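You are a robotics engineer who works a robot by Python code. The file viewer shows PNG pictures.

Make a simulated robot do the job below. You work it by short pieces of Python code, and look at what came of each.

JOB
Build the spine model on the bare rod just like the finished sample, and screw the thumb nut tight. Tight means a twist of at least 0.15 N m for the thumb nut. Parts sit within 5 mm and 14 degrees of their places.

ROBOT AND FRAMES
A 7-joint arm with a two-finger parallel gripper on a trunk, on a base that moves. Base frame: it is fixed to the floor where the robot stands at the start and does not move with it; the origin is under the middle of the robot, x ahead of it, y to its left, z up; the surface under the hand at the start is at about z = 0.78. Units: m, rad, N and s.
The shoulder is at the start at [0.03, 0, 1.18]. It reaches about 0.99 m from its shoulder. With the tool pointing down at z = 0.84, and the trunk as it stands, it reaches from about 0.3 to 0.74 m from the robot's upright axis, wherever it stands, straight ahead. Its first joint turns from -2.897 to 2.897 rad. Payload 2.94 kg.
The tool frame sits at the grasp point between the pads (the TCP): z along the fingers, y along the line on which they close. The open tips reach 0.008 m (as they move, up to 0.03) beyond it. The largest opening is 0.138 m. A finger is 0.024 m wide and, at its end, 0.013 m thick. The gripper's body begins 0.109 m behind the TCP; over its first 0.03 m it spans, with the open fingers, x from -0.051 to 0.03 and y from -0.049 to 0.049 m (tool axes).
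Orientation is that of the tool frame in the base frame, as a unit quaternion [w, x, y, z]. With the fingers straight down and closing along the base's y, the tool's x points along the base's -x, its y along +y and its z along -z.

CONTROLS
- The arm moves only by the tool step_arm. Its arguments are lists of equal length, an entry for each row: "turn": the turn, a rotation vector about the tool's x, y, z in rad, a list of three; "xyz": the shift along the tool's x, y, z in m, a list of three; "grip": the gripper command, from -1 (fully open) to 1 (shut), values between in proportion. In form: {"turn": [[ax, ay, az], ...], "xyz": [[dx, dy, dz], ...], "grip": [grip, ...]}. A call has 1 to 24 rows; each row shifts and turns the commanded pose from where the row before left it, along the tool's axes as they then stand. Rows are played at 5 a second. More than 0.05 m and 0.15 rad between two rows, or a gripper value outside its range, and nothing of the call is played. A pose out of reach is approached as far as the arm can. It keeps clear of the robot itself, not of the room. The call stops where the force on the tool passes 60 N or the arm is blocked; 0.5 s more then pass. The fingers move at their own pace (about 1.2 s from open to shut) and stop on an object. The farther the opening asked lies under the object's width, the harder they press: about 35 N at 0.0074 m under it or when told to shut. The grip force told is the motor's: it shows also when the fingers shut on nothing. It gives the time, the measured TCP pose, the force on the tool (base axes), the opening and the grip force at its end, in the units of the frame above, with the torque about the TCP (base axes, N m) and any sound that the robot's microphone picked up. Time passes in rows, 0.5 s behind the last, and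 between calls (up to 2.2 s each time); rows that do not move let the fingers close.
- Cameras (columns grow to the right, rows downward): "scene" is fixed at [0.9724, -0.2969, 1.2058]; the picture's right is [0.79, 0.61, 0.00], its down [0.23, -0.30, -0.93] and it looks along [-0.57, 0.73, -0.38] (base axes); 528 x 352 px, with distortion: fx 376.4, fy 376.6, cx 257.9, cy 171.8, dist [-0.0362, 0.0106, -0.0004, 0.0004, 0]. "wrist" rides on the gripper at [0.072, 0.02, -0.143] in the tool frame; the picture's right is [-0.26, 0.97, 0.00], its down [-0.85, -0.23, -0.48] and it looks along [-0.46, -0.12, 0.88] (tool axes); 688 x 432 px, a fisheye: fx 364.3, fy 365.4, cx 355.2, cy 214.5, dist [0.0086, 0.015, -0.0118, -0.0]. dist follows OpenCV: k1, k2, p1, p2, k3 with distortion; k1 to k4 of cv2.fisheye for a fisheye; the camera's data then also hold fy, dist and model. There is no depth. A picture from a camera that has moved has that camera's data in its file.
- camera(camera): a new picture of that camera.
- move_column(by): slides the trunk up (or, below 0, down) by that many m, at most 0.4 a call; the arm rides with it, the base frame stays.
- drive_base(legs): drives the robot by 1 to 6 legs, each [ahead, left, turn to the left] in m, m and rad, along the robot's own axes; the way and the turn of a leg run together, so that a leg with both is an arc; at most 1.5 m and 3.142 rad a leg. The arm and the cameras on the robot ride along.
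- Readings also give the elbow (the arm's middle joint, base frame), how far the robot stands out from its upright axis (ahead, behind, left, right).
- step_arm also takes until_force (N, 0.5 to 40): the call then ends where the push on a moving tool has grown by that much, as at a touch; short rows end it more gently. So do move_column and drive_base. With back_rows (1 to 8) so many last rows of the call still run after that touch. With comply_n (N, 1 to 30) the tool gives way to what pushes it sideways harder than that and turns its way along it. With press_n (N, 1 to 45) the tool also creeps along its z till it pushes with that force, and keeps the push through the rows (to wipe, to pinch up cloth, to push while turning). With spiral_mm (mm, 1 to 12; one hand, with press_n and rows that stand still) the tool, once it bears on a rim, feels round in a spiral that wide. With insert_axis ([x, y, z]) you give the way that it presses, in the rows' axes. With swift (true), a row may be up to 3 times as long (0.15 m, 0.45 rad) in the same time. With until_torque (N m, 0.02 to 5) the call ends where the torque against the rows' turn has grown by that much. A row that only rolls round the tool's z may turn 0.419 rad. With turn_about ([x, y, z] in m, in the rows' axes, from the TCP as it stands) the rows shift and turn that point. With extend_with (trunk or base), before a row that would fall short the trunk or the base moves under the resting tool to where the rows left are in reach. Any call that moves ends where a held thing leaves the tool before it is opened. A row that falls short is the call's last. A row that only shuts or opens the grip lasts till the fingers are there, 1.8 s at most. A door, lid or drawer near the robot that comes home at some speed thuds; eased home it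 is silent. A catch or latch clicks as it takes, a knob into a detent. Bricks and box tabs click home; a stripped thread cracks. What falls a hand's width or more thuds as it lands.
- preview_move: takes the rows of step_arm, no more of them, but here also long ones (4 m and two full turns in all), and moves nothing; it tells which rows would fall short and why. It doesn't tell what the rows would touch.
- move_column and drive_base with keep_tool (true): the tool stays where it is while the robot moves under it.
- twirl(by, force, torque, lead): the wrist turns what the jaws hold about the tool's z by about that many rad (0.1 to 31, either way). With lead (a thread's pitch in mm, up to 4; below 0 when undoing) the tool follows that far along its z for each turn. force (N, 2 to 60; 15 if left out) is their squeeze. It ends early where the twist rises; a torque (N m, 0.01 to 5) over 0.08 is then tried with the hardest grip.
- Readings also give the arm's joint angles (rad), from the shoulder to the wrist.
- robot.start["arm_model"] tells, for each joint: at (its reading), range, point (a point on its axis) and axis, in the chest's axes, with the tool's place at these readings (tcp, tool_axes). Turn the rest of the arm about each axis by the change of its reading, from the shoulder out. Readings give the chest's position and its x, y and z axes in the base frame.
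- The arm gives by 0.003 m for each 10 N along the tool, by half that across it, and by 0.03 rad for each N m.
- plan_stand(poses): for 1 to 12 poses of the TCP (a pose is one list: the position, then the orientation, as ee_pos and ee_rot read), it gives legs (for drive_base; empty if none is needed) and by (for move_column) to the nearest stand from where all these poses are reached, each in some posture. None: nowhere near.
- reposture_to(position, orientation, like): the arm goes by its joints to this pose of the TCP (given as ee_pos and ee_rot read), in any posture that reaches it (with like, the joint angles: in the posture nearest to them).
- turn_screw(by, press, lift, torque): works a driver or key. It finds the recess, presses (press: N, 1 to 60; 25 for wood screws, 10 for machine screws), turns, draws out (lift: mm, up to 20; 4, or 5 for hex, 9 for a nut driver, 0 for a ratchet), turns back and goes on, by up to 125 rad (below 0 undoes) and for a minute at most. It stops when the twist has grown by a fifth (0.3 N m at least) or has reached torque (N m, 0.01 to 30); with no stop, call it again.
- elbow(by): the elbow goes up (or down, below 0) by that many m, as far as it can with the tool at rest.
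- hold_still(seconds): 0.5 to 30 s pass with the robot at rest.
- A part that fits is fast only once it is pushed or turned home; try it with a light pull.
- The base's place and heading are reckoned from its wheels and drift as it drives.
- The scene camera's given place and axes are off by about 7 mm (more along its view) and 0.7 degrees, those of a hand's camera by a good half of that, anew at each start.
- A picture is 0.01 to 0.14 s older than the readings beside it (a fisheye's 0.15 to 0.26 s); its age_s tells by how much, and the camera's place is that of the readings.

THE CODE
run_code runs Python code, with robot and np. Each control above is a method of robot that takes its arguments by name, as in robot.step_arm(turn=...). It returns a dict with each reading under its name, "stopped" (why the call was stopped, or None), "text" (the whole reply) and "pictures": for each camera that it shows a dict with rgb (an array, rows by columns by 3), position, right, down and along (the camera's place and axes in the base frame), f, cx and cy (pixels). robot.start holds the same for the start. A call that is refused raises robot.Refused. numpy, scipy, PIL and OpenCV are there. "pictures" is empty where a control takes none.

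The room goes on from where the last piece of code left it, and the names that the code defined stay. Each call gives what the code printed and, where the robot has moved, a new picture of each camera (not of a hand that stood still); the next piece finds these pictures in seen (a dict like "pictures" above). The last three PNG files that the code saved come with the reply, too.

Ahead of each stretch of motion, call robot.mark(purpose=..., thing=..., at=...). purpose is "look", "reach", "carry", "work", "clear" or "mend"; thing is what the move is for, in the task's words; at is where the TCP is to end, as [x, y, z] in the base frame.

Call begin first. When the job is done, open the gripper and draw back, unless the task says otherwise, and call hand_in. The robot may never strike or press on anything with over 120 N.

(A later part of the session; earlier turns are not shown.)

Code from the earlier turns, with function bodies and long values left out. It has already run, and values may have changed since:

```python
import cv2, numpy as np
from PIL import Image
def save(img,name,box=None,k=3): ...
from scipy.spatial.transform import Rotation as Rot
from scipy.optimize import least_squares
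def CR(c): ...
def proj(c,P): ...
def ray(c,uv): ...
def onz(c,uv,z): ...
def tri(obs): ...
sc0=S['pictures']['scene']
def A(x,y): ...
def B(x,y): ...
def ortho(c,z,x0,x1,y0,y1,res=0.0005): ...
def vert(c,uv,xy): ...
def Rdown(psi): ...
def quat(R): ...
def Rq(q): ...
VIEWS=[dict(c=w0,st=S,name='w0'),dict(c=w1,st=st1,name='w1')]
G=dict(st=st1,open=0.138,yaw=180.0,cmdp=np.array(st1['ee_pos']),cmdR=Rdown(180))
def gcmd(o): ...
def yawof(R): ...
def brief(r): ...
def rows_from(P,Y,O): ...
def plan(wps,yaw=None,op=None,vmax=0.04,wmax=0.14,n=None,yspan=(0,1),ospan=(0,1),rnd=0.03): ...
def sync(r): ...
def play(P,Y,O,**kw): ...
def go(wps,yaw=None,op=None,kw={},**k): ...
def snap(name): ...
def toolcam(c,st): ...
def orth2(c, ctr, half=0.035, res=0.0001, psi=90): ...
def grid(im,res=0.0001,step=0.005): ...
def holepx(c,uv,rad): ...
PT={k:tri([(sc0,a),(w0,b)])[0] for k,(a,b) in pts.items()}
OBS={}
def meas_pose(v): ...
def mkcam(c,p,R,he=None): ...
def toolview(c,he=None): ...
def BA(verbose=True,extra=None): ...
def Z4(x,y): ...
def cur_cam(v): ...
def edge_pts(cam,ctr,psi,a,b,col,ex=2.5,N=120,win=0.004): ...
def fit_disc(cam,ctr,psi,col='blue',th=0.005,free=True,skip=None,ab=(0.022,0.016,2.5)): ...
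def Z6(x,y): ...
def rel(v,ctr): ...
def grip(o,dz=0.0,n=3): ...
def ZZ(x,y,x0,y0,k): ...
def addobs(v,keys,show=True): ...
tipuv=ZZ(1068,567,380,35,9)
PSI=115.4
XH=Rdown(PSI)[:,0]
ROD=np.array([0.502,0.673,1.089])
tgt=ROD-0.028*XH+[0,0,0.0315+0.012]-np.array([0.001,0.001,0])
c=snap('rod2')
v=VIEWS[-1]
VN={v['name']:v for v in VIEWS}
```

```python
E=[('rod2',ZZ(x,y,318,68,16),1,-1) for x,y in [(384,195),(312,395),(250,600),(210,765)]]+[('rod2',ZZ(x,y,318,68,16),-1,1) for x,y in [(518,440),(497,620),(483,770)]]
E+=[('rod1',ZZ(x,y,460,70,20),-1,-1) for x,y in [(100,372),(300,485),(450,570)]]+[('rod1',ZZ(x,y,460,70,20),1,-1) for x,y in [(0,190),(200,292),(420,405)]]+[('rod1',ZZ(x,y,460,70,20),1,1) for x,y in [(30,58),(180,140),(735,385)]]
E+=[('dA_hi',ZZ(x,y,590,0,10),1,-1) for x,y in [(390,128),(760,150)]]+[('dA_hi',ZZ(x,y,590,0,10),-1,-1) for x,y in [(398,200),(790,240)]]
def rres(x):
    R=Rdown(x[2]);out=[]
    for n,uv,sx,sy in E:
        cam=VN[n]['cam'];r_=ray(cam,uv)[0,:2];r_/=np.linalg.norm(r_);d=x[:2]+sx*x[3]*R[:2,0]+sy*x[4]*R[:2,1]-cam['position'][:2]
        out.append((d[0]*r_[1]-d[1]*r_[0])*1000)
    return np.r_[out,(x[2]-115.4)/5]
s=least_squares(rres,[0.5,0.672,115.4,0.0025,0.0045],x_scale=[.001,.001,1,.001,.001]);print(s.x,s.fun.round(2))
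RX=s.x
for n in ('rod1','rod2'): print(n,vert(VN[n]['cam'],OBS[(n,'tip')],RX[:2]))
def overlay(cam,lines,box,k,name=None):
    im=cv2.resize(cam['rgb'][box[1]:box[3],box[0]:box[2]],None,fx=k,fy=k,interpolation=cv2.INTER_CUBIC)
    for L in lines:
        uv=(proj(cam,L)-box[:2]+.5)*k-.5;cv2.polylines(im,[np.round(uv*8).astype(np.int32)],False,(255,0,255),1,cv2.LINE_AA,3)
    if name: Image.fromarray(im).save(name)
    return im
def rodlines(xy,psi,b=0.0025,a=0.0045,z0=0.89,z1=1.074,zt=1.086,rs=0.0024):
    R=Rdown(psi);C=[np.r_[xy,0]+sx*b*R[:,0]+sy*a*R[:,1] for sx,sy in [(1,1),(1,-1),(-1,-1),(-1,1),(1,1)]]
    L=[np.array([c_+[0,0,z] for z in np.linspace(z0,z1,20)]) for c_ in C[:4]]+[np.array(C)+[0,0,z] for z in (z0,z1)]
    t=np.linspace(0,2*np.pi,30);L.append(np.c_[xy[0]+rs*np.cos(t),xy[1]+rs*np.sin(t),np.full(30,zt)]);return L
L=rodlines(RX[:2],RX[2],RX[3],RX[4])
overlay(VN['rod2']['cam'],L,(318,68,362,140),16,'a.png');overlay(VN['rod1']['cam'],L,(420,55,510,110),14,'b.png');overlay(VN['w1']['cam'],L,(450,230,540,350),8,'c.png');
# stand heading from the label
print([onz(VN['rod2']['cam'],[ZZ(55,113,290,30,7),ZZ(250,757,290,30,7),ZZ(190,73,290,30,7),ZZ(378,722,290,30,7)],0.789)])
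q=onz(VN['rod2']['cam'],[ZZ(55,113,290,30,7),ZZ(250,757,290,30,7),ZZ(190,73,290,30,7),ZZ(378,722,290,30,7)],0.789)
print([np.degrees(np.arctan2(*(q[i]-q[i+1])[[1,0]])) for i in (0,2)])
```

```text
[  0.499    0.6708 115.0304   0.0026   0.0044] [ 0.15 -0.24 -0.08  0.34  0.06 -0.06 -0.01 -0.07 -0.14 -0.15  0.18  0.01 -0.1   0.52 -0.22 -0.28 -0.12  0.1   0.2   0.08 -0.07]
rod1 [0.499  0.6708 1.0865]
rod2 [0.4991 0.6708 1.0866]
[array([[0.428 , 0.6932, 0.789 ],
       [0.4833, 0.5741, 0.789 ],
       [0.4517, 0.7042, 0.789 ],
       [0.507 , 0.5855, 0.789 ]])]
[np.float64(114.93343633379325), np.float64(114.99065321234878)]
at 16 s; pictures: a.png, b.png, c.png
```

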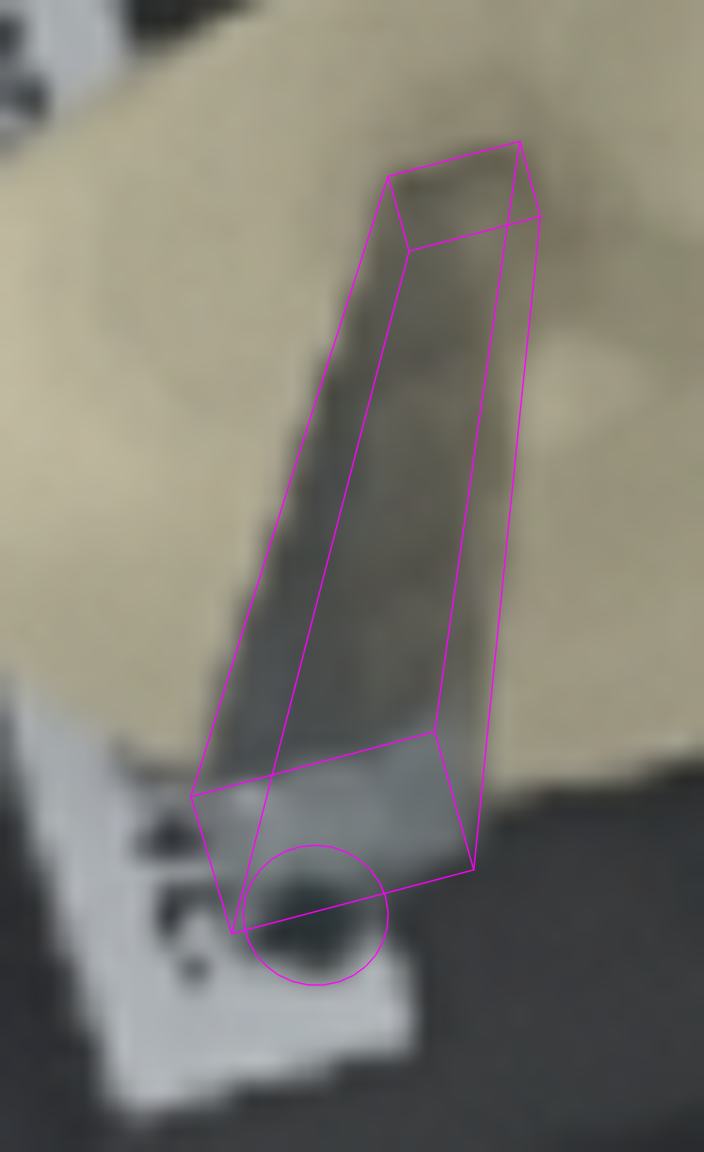

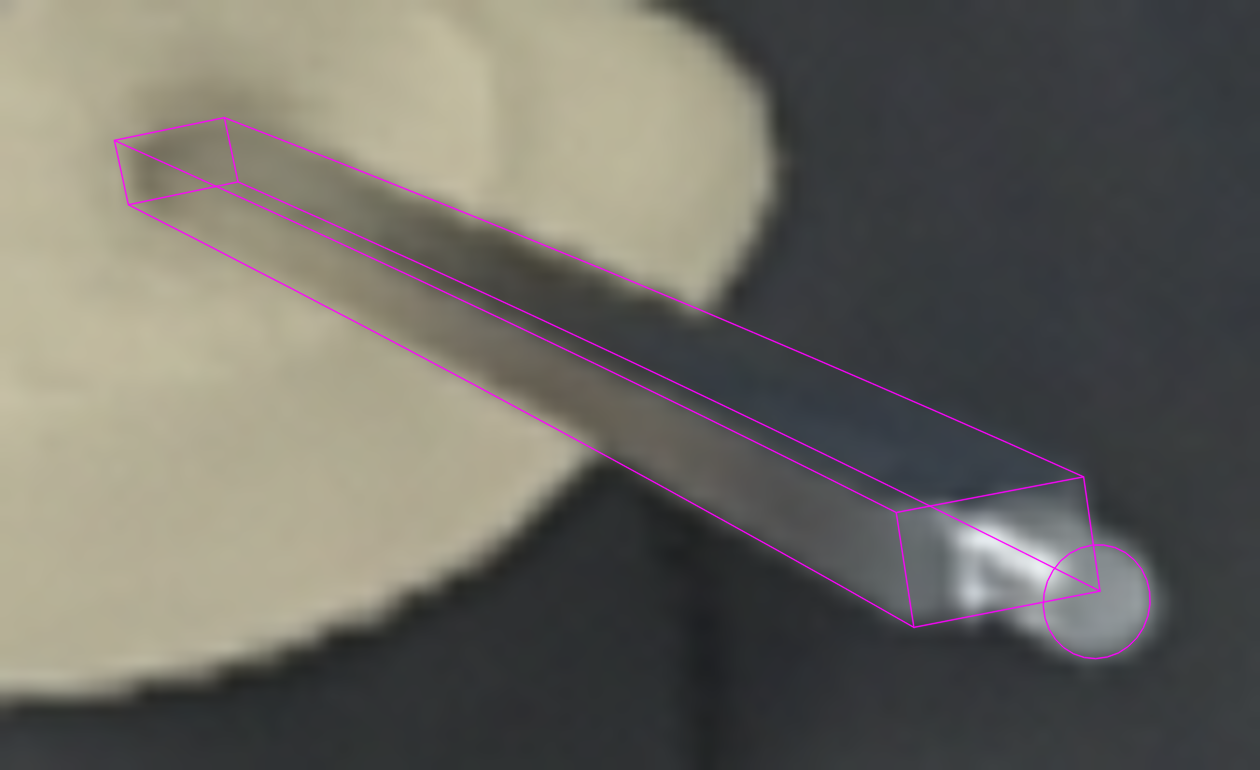

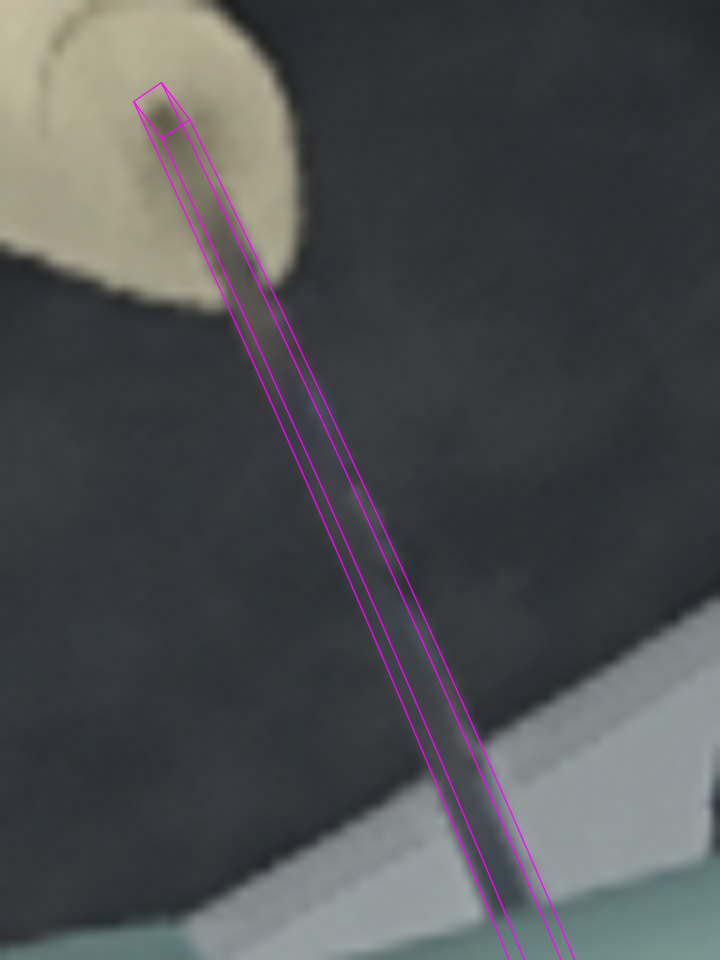

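```python
ROD=np.array([0.4990,0.6708,1.0865]);PSI=115.0;XH=Rdown(PSI)[:,0];YH=Rdown(PSI)[:,1]
for v in VIEWS[2:]:
    p,R=v.get('pose') or meas_pose(v);print(v['name'],'pose' in v,(p-v['cmdp'])*1000,Rot.from_matrix(R@v['cmdR'].T).as_rotvec()*1000)
v=VIEWS[-1];p,R=v['pose']
def handcam(c): return mkcam(c,np.zeros(3),Rdown(90))   # picture up = tool x, right = tool y, z = -tool z
def inhand_disc(c,zt=0.026,col='blue',x0=0.0,skip=None):
    hc=handcam(c);sk=lambda t:abs((t+90)%180-90)<25 or (skip and skip(t))
    f=fit_disc(hc,[0,x0,-zt],90,col,th=0.002,skip=sk);return f,hc
for n in ('dA_grip','rod1','rod2'):
    f,hc=inhand_disc({v['name']:v for v in VIEWS}[n]['c']);print(n,f)
Image.fromarray(grid(orth2(hc,[0,0,-0.026],half=0.027,res=0.00005),res=0.00005,step=0.002)).save('a.png')
```

```text
dA_hi True [ 1.3322  0.6452 -0.3981] [-1.1624  1.0125 -3.0249]
dA_lo False [ 0.9205  0.6659 -0.6926] [ 0.1527 -2.2285 -2.611 ]
dA_lo2 True [ 0.9233  0.9244 -0.7211] [ 0.4617 -2.4597 -2.8986]
dA_lo3 False [0.406  1.9025 1.7002] [-0.6583 -4.3552 -2.4468]
dA_lo4 False [0.406  1.9025 1.7002] [-0.6583 -4.3552 -2.4468]
dA_touch False [-0.0825  0.4521 -0.325 ] [ 0.6983 -0.1693  0.3011]
dA_grip False [ 0.2409  1.0636 -0.809 ] [ 0.5235 -1.7923 -0.3088]
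rod1 True [ 0.8197  0.4034 -1.1749] [ 2.5272  1.5041 -1.0463]
rod2 True [-0.1589  0.5811 -0.8355] [ 2.0777  0.1718 -1.5354]
dA_grip (array([-0.0003, -0.    , -0.026 ]), np.float64(89.05971342708524), array([0.0219, 0.0153, 2.3301]), np.float64(0.10769071953891285), 86)
rod1 (array([ 0.0004,  0.0014, -0.026 ]), np.float64(91.5591992782108), array([0.0216, 0.0167, 2.4417]), np.float64(0.06591666462278825), 82)
rod2 (array([ 0.0003,  0.0014, -0.026 ]), np.float64(91.94863698516437), array([0.0213, 0.0168, 2.4688]), np.float64(0.07351883870410394), 73)
at 16 s; pictures: a.png
```

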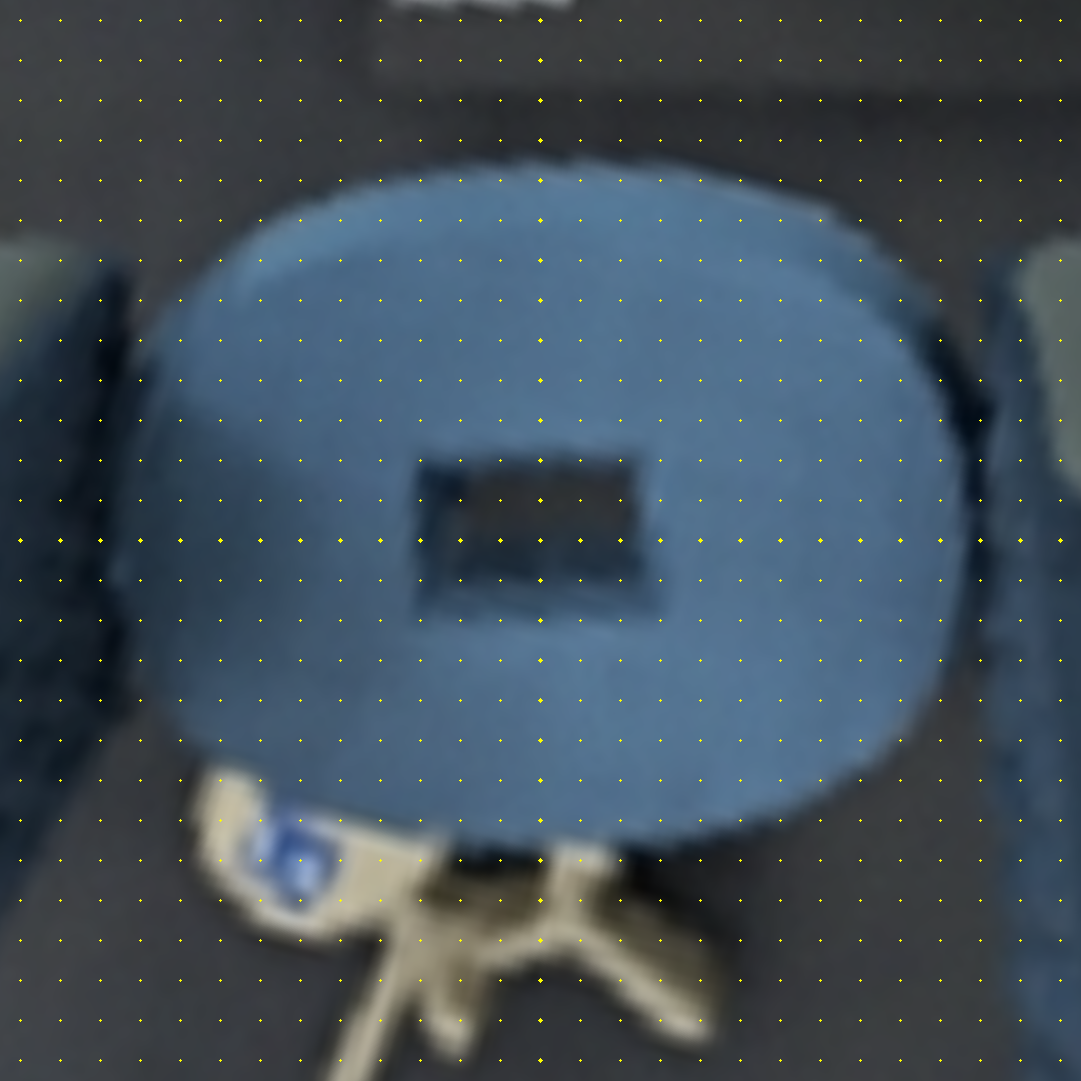

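```python
OFF=np.array([0.0002,0.0006,-0.0008])
tgt=ROD+[0,0,0.0335+0.003]-OFF
r=go([np.r_[tgt[:2],G['cmdp'][2]-0.003],tgt],yaw=PSI,vmax=0.012,rnd=0.01)
c=snap('rod3');v=VIEWS[-1]
def refine(v,keys):
    # pose of this view from known table features, tilt/yaw from readings
    p,R=meas_pose(v);cam=mkcam(v['c'],p,R);ob=[]
    for k in keys:
        uv=proj(cam,PT[k])[0];d=np.linalg.norm(PT[k]-cam['position']);q=holepx(v['c'],uv,max(2.2,0.0068*364/d))
        if q is not None and np.linalg.norm(q-uv)<2.5: ob.append((k,q))
    def res(x):
        cam=mkcam(v['c'],p+x[:3],Rot.from_rotvec(x[3:]).as_matrix()@R)
        return np.r_[x[:3]/0.0006,x[3:]/0.001,((proj(cam,[PT[k] for k,_ in ob])-[q for _,q in ob])/0.2).ravel()]
    s=least_squares(res,np.zeros(6),x_scale=0.001,loss='soft_l1');v['pose']=(p+s.x[:3],Rot.from_rotvec(s.x[3:]).as_matrix()@R);v['cam']=mkcam(v['c'],*v['pose'])
    print('refined',[k for k,_ in ob],(s.x*1000).round(1),'res',(s.fun[6:]*0.2).round(1));return v['cam']
cam=refine(v,['red','L2','L1','L5']);print(v['pose'][0]-ROD,yawof(v['pose'][1]))
L=rodlines(ROD[:2],PSI,0.0026,0.0044)
overlay(cam,L,(300,80,410,220),8,'a.png');
```

```text
t 17.3 p [0.5001 0.6708 1.123 ] yaw 114.91 zax [ 0.0011  0.0017 -1.    ] F [-0.1, -0.5, 0.3] M [0.03, -0.01, 0.02] open 0.0449 gf 17.1 stop None 
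   q [-0.634, 0.714, 0.262, 1.072, -0.173, 1.374, 2.004] elbow [0.2701, 0.4081, 1.4305] chest [0.0349, 0.2461, 1.1799]
    ["joints allow a turn about the tool's z of: [1.047, -5.411]"]
    meas-cmd mm [ 1.3  0.6 -0.8]
refined ['red', 'L2', 'L1', 'L5'] [-0.5 -0.6  0.2 -0.8  0.1 -0.7] res [ 0.  -0.  -0.4  0.1  0.1 -0.1 -0.   0.2]
[ 0.     -0.      0.0371] 114.89633597923113
at 17 s; pictures: scene, wrist, a.png
```

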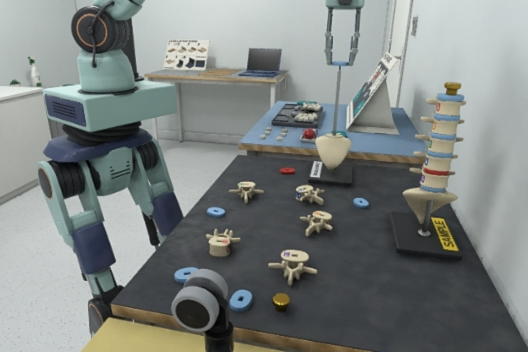

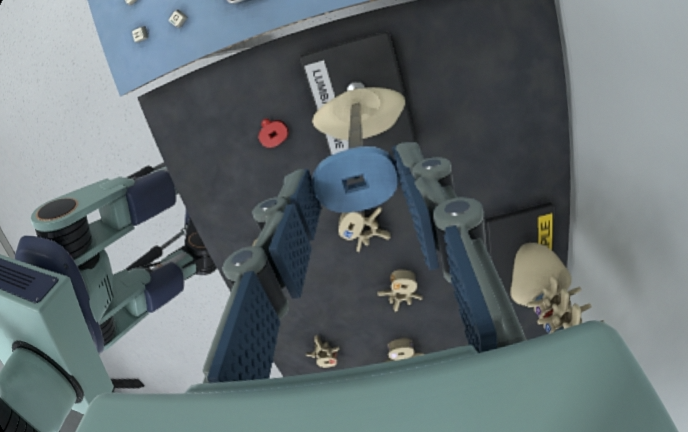

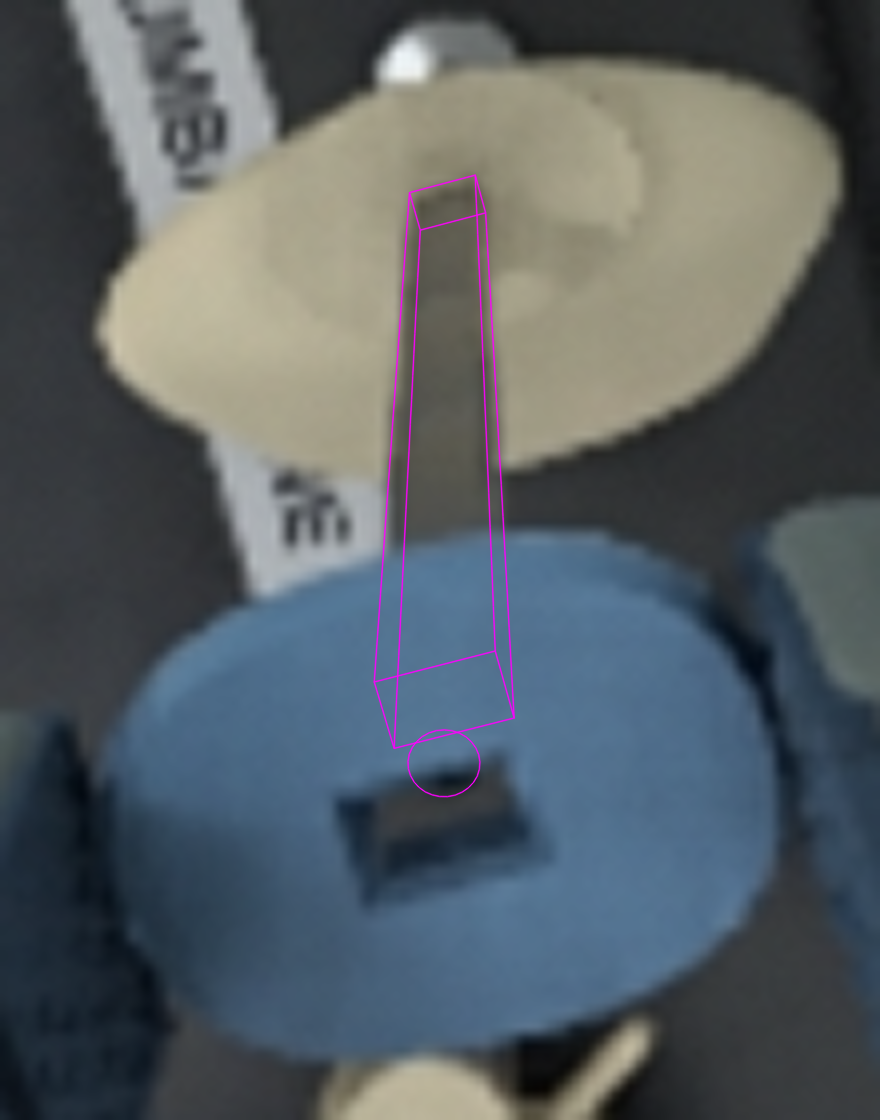

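```python
def down(zs,uf=4,**kw):
    P=np.array([np.r_[G['cmdp'][:2],z] for z in zs]);return play(P,np.full(len(P),G['yaw']),np.full(len(P),G['open']),until_force=uf,**kw)
CMDROD=G['cmdp'][:2].copy();print(CMDROD)
z0=G['cmdp'][2]
r=down(z0-np.arange(1,12)*0.003)
c=snap('rod4');v=VIEWS[-1];cam=refine(v,['red','L2','L4','dB']);print(v['pose'][0]-ROD,yawof(v['pose'][1]))
overlay(cam,L,(300,80,410,240),7,'a.png');
```

```text
[0.4988 0.6702]
t 20.0 p [0.4993 0.6704 1.09  ] yaw 114.91 zax [ 0.0011  0.0017 -1.    ] F [-0.4, -0.2, -0.4] M [-0.01, -0.02, 0.03] open 0.0449 gf 16.4 stop None 
   q [-0.632, 0.731, 0.253, 1.138, -0.175, 1.29, 2.007] elbow [0.2713, 0.4067, 1.4265] chest [0.035, 0.2462, 1.1799]
    ["joints allow a turn about the tool's z of: [1.222, -5.411]"]
    meas-cmd mm [ 0.5  0.2 -0.8]
refined ['red', 'L2', 'L4'] [-0.2 -0.2 -0.   0.1  0.4 -0.3] res [-0.1 -0.  -0.5 -0.2  0.6  0.2]
[ 0.0004 -0.0005  0.0028] 114.89722516472465
at 20 s; pictures: scene, wrist, a.png
```

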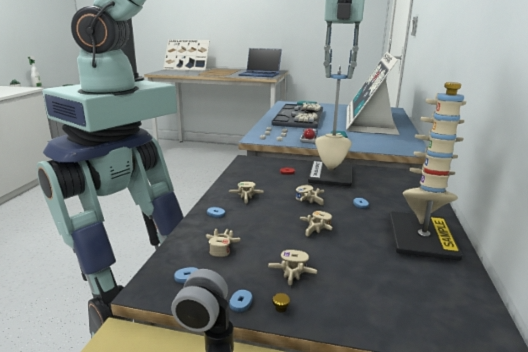

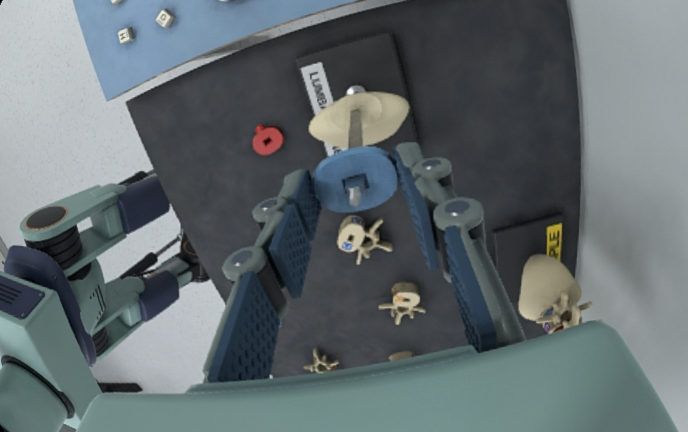

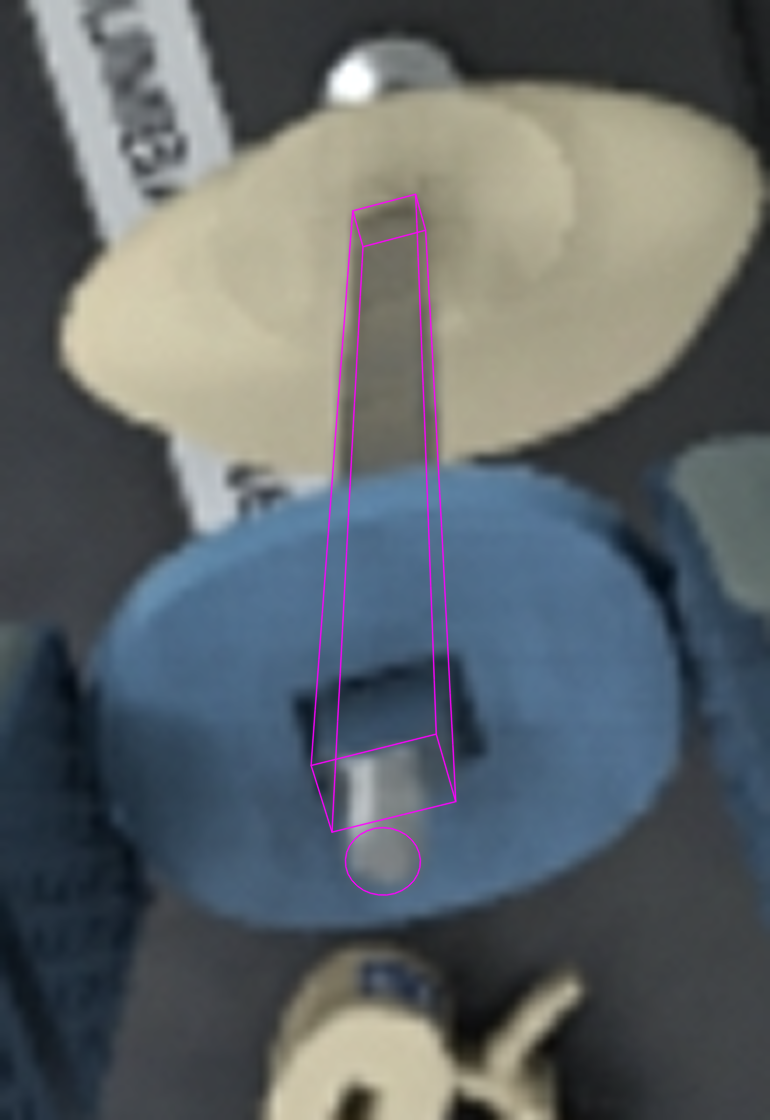

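```python
z0=G['cmdp'][2]
r=down(np.r_[np.linspace(z0,0.997,20)[1:],0.993,0.990,0.987])
save(r['pictures']['scene']['rgb'],'a.png',(300,20,390,180),7)
```

```text
t 24.8 p [0.4986 0.67   0.9868] yaw 114.91 zax [ 0.0011  0.0017 -1.    ] F [0.3, -0.5, -0.3] M [-0.03, 0.02, 0.01] open 0.0449 gf 16.9 stop None 
   q [-0.623, 0.836, 0.255, 1.26, -0.213, 1.07, 2.037] elbow [0.2921, 0.4224, 1.4001] chest [0.035, 0.2461, 1.1799]
    ["joints allow a turn about the tool's z of: [1.571, -5.411]"]
    meas-cmd mm [-0.2 -0.2 -0.2]
Traceback (most recent call last):
  File "code27", line 4, in <module>
    save(r['pictures']['scene']['rgb'],'a.png',(300,20,390,180),7)
         ~~~~~~~~~~~~~^^^^^^^^^
KeyError: 'scene'
at 25 s; pictures: scene, wrist
```

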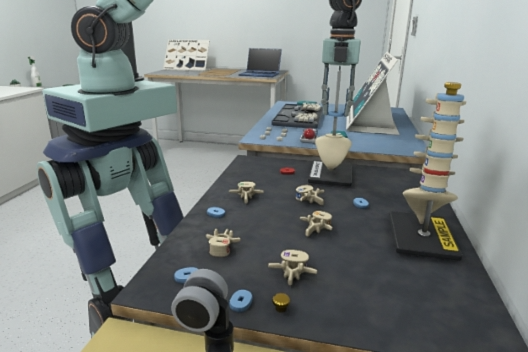

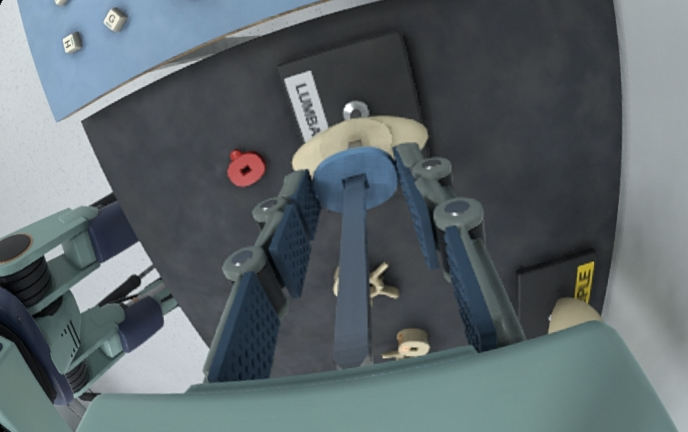

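```python
robot.mark(purpose='clear',thing='first blue disc',at=[0.499,0.671,0.987])
r=grip(0.056,0,2)
c=snap('rel1');sc=robot.camera(camera='scene')['pictures']['scene']
save(sc['rgb'],'a.png',(300,20,390,180),7)
# vertebra headings from the earlier views
VN={v['name']:v for v in VIEWS}
Image.fromarray(np.vstack([np.hstack([grid(orth2(VN[n]['cam'],[PT[k][0],PT[k][1],0.801],half=0.055,res=0.00025,psi=115),res=0.00025,step=0.01) for n in ('w0','rod1','rod2')]) for k in ('L5','L1')])).save('b.png')
```

```text
t 25.6 p [0.4981 0.6697 0.9869] yaw 114.91 zax [ 0.0011  0.0017 -1.    ] F [-0.5, 0.7, 0.5] M [-0.02, 0.0, -0.01] open 0.0558 gf 0.1 stop None 
   q [-0.623, 0.834, 0.255, 1.264, -0.213, 1.068, 2.037] elbow [0.2921, 0.4224, 1.4001] chest [0.0349, 0.2461, 1.1799]
    ['mean force: [0.07, 0.08, 0.19]', "joints allow a turn about the tool's z of: [1.571, -5.411]"]
    meas-cmd mm [-0.7 -0.5 -0.1]
at 26 s; pictures: scene, wrist, a.png, b.png
```

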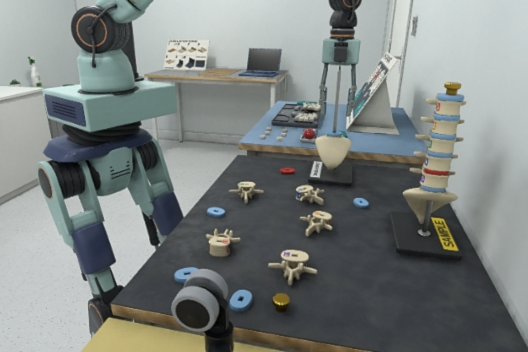

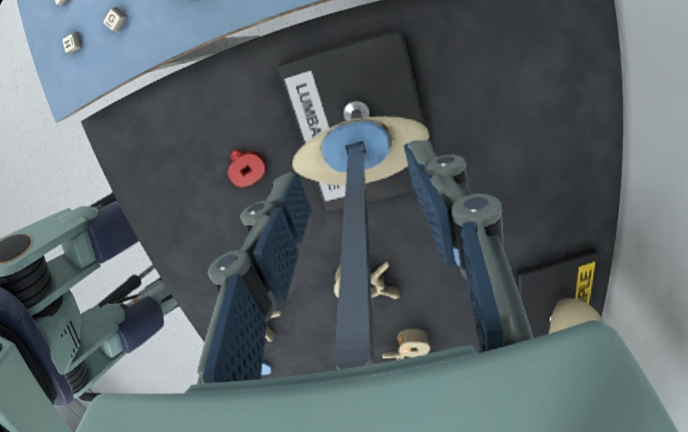

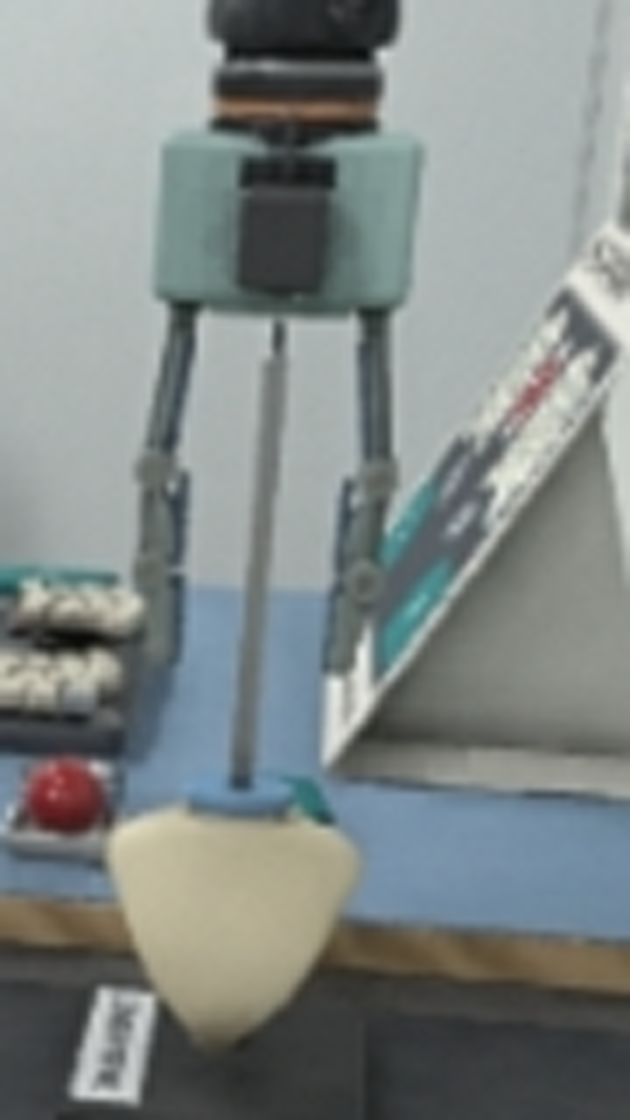

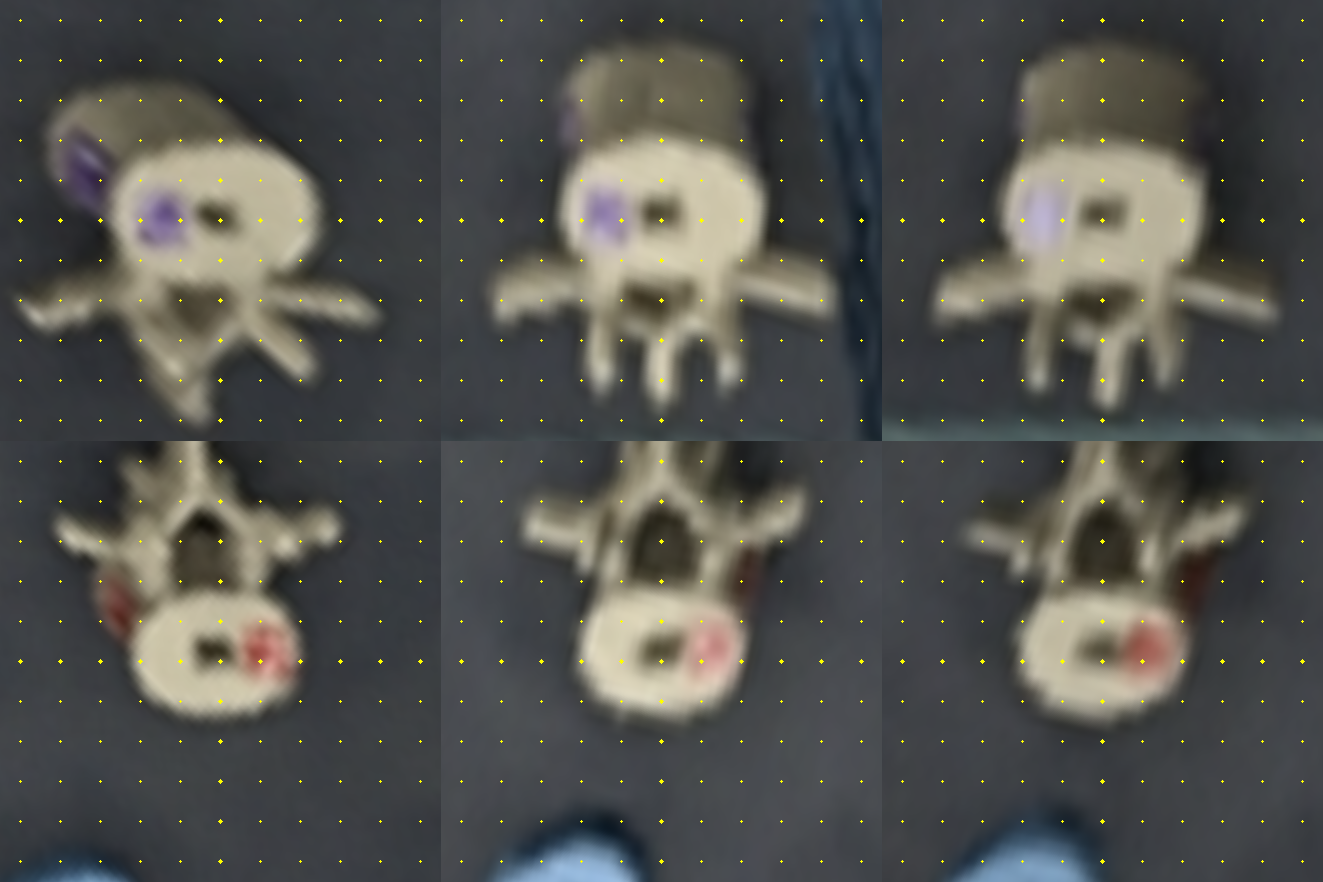

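```python
p0=G['cmdp'].copy()
robot.mark(purpose='reach',thing='vertebra L5',at=[0.668,0.210,0.812])
r=go([p0-0.03*XH+[0,0,0.035],p0-0.14*XH+[0,0,0.035],[0.668-OFF[0],0.2105-OFF[1],0.90],[0.668-OFF[0],0.2105-OFF[1],0.858]],yaw=115,op=0.068,ospan=(0,0.3),vmax=0.045,rnd=0.04)
c=snap('L5_hi');v=VIEWS[-1];cam=cur_cam(v);p,R=meas_pose(v)
Image.fromarray(grid(orth2(cam,[p[0],p[1],0.803],psi=yawof(R),half=0.055))).save('a.png')
```

```text
t 29.1 p [0.6672 0.2087 0.8559] yaw 114.91 zax [ 0.0011  0.0017 -1.    ] F [0.3, -0.5, -0.9] M [-0.02, 0.02, 0.01] open 0.068 gf 0.1 stop None 
   q [0.171, 1.023, 0.183, 1.297, -0.208, 0.84, 1.201] elbow [0.3817, 0.1963, 1.3369] chest [0.0327, 0.2464, 1.1787]
    ["joints allow a turn about the tool's z of: [2.443, -4.712]"]
    meas-cmd mm [-0.6 -1.2 -2.1]
at 29 s; pictures: scene, wrist, a.png
```

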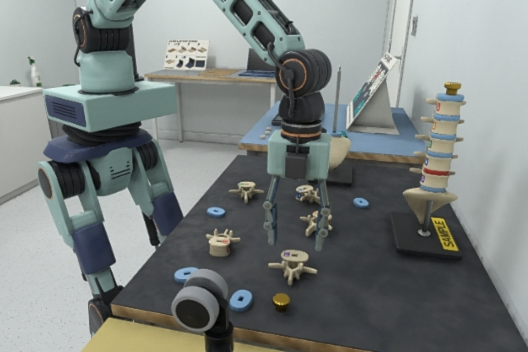

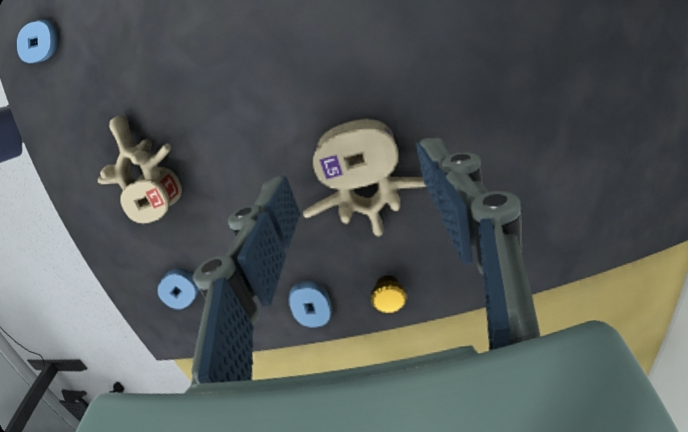

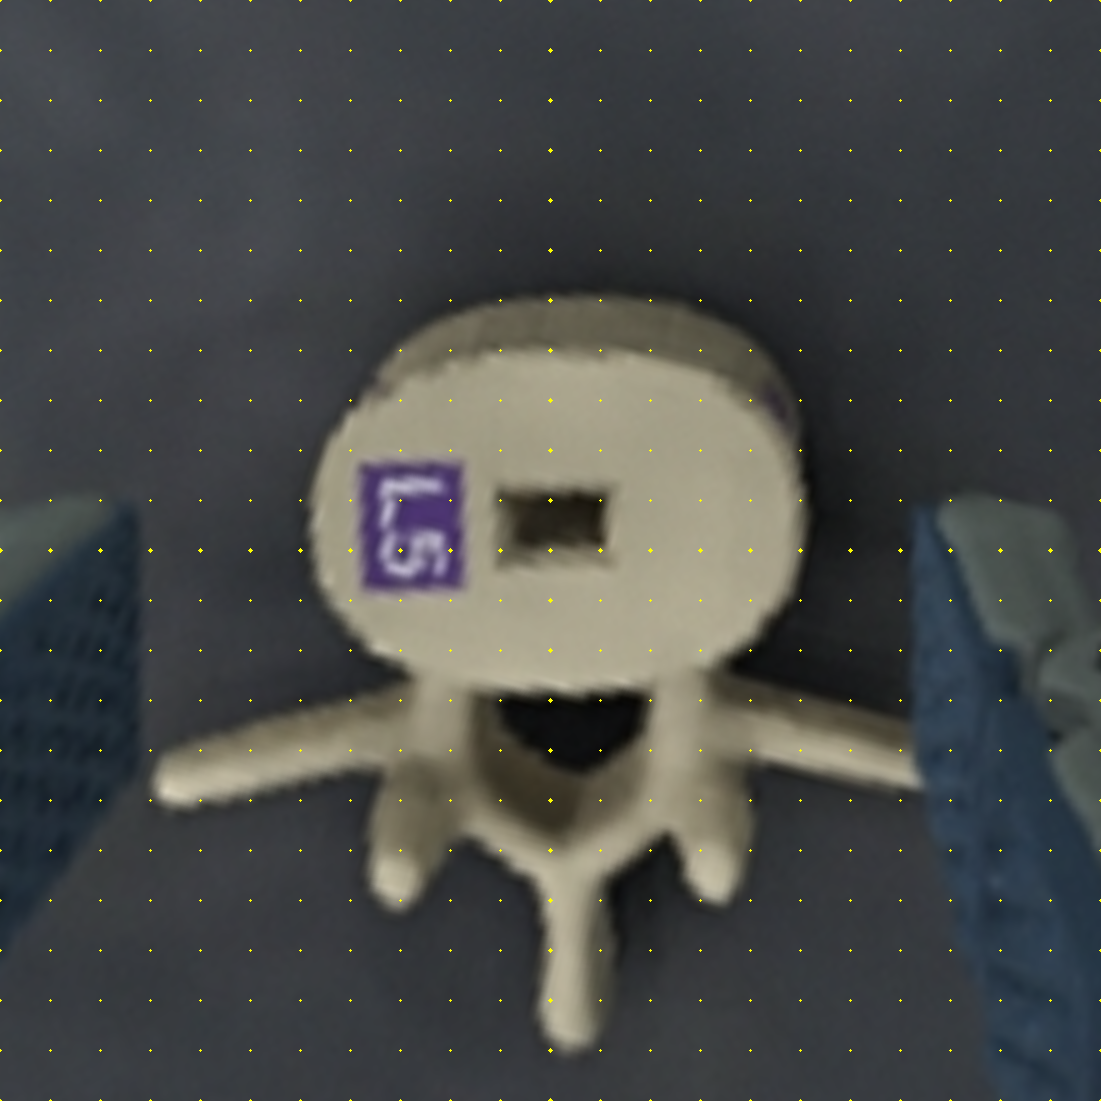

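```python
v=VIEWS[-1]
def addobs(v,keys,tol=6):
    cam=cur_cam(v)
    for k in keys:
        uv=proj(cam,PT[k])[0];d=np.linalg.norm(PT[k]-cam['position']);q=holepx(v['c'],uv,max(2.2,0.0075*364/d))
        if q is None or not np.all(np.isfinite(q)): continue
        print(k,uv.round(1),(q-uv).round(1))
        if np.linalg.norm(q-uv)<tol: OBS[(v['name'],k)]=q
addobs(v,['L5','L1','dC','dD','dE'])
OBS[('w0','nut')]=np.array(B(244,855));OBS[('L5_hi','nut')]=np.array((389.5,298.5))
Z=BA()
print(v['pose'][0]-v['cmdp'])
def showpart(cam,ctr,psi,name='a.png',half=0.03):
    im=grid(orth2(cam,ctr,psi=psi,half=half,res=0.00006),res=0.00006,step=0.003);n=im.shape[0]//2
    cv2.rectangle(im,(n-100,n-67),(n+100,n+67),(255,0,255),1)
    if name: Image.fromarray(im).save(name)
    return im
f=fit_disc(v['cam'],[PT['L5'][0],PT['L5'][1],0.803],116,'bone',th=0.0,skip=lambda t:215<t<325,ab=(0.0245,0.017,2.5));print(f)
showpart(v['cam'],f[0],f[1]);save(v['c']['rgb'],'b.png',(280,260,420,340),9)
```

```text
L5 [356.9 162.5] [-2.7 -2.8]
L1 [146.1 204.4] [-3.3 -2.6]
dC [32.3 42.1] [ 0.5 -0.1]
dD [175.9 292.6] [-0.4 -1.2]
dE [310.7 308.8] [-1.4 -1.2]
w0 dpose [-1.1  0.9  0.3 -0.1 -0.3  0.7] rms 0.20 {}
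w1 dpose [-0.1  0.5 -0.3  0.6  0.1  0.4] rms 0.13 {}
dA_hi dpose [ 0.3 -0.8  0.3 -0.5 -0.1  0.3] rms 0.08 {}
dA_lo2 dpose [-0.2  0.3 -0.1  0.1  0.1 -0.2] rms 0.07 {}
rod1 dpose [ 0.  -0.3  0.   0.2  0.2  0.1] rms 0.06 {}
rod2 dpose [-0.3  0.4 -0.4  0.1  0.  -1.1] rms 0.18 {}
L5_hi dpose [ 0.3 -0.1  0.3  0.2  0.5  0.1] rms 0.10 {}
tool o72 [ 0.2 -0.2]
tool o72 [-1.1 -0.8]
tool o72 [0.2 1.4]
tool o60 [ 0.2 -0.2]
tool o60 [-0.1 -1. ]
tool o60 [0.2 1. ]
HE [-2.07 -0.2   0.01 -4.61  2.98  2.76] sd [0.53 0.4  3.   1.35 1.49 1.87] {'o60': np.float64(0.03102448182519893), 'o72': np.float64(0.03024848614149585)}
L1 [0.5275 0.1603 0.7999]
L2 [0.6283 0.3785 0.8004]
L3 [0.3936 0.4042 0.8004]
L4 [0.5256 0.4768 0.8002]
L5 [0.6664 0.2113 0.8008]
dA [0.3343 0.5346 0.783 ]
dB [0.6565 0.529  0.7832]
dC [0.4126 0.2691 0.783 ]
dD [0.5363 0.0677 0.7831]
dE [0.6526 0.0771 0.7832]
nut [0.7117 0.1046 0.7907]
red [0.3953 0.5925 0.7833]
tip [0.499  0.6706 1.0865]
[-0.0005 -0.0004 -0.001 ]
(array([0.6666, 0.2123, 0.803 ]), np.float64(115.73497027288145), array([0.0246, 0.017 , 2.3743]), np.float64(0.11603569705728241), 79)
at 29 s; pictures: a.png, b.png
```

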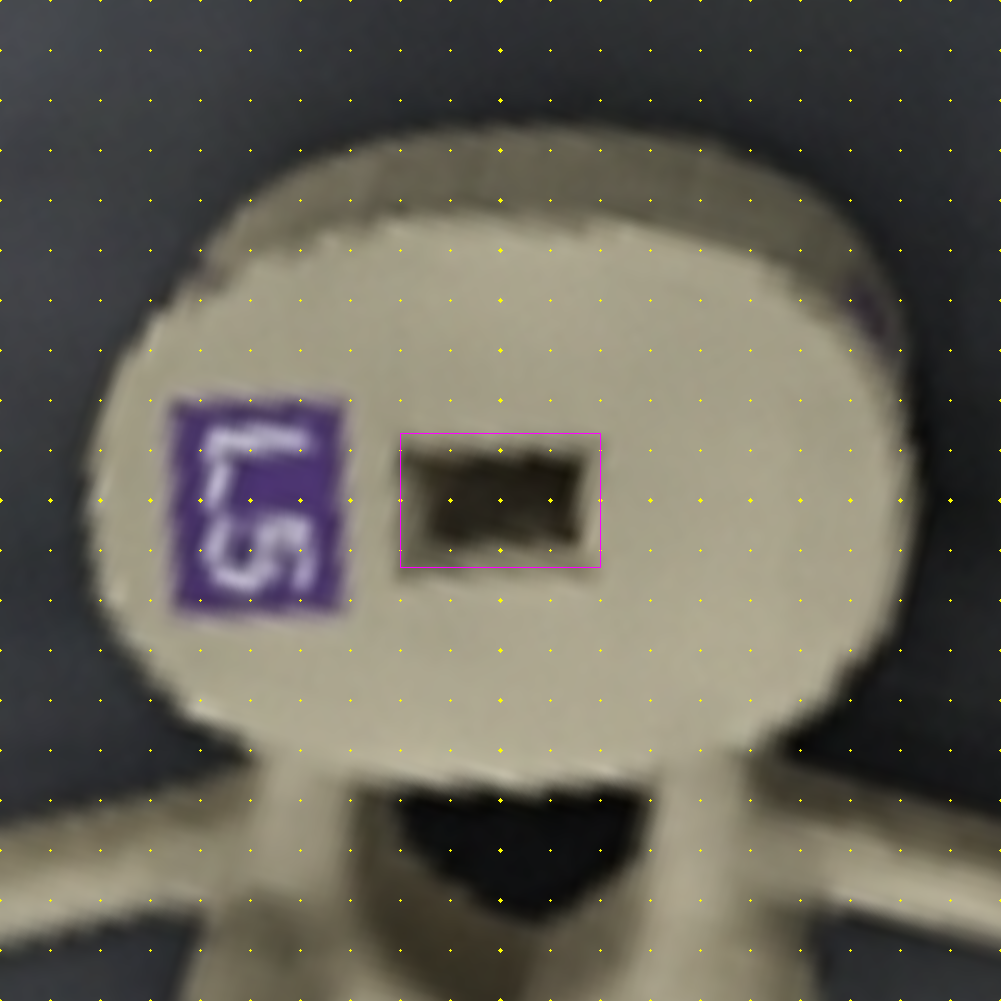

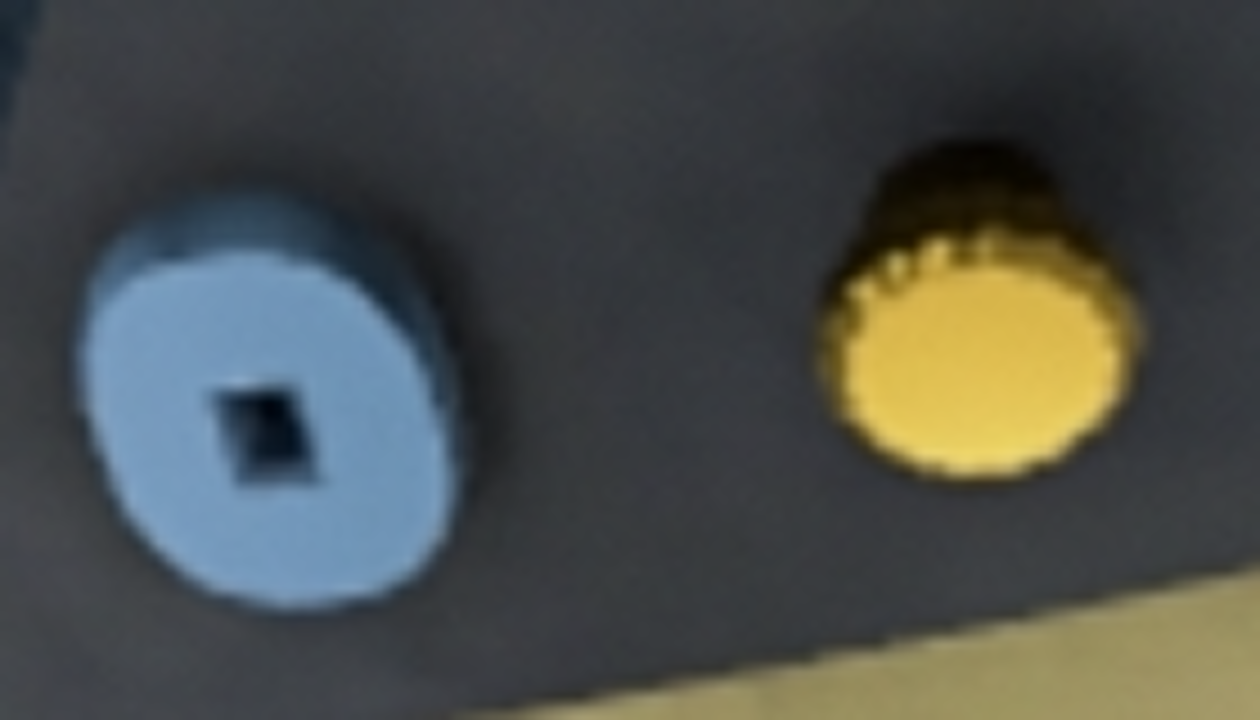

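```python
ZG=0.8104;ZV=0.8025
def descend(v,ctr,psi,op=None,zg=None):
    p,R=v.get('pose') or meas_pose(v);zg=zg or ZG
    tgt=G['cmdp']+np.r_[(np.array(ctr)-p)[:2],zg-p[2]]
    yaw=G['yaw']+((psi-yawof(R)+180)%360-180)
    mid=np.r_[tgt[:2],G['cmdp'][2]+0.4*(tgt[2]-G['cmdp'][2])]
    return go([mid,tgt],yaw=yaw,op=op,vmax=0.015,wmax=0.08,yspan=(0,0.5),rnd=0.01)
def inhand_v(c,ab,zt=0.008):
    hc=handcam(c);f=fit_disc(hc,[0,0,-zt],90,'bone',th=0.0,skip=lambda t:215<t<325,ab=ab);return f,hc
r=descend(v,f[0]-0.0003*XH,115.7)
c=snap('L5_at');fh,hc=inhand_v(c,(0.0245,0.017,2.4));print(fh)
if np.hypot(*fh[0][:2])<0.002 and abs(fh[1]-90)<3:
    r=grip(0.0455,0,3)
    c=snap('L5_grip');fh,hc=inhand_v(c,(0.0245,0.017,2.4));print(fh)
showpart(hc,[0,0,-0.008],90);
```

```text
t 30.7 p [0.6659 0.2117 0.8101] yaw 115.73 zax [-0.0023  0.0038 -1.    ] F [-0.2, 0.3, -0.1] M [-0.01, 0.0, -0.03] open 0.068 gf 0.2 stop None 
   q [0.169, 1.112, 0.192, 1.274, -0.243, 0.778, 1.213] elbow [0.3971, 0.1932, 1.3073] chest [0.0329, 0.2464, 1.1789]
    ["joints allow a turn about the tool's z of: [2.443, -4.712]"]
    meas-cmd mm [-1.3584 -0.774  -1.2595]
(array([ 0.0006, -0.0006, -0.008 ]), np.float64(90.33745226841313), array([0.0242, 0.0167, 2.4764]), np.float64(0.14317096014710512), 77)
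t 31.8 p [0.666  0.2117 0.8101] yaw 115.73 zax [-0.0023  0.0038 -1.    ] F [-0.7, -0.8, 0.2] M [0.01, 0.02, 0.01] open 0.05 gf 13.8 stop None 
   q [0.169, 1.112, 0.192, 1.274, -0.243, 0.78, 1.213] elbow [0.3971, 0.1932, 1.3073] chest [0.0329, 0.2464, 1.1789]
    ['mean force: [0.06, 0.02, -0.01]', "joints allow a turn about the tool's z of: [2.443, -4.712]"]
    meas-cmd mm [-1.2584 -0.774  -1.2595]
(array([ 0.0001, -0.0017, -0.008 ]), np.float64(89.3213213988506), array([0.0237, 0.0177, 2.4172]), np.float64(0.14126950385992385), 81)
at 32 s; pictures: scene, wrist, a.png
```

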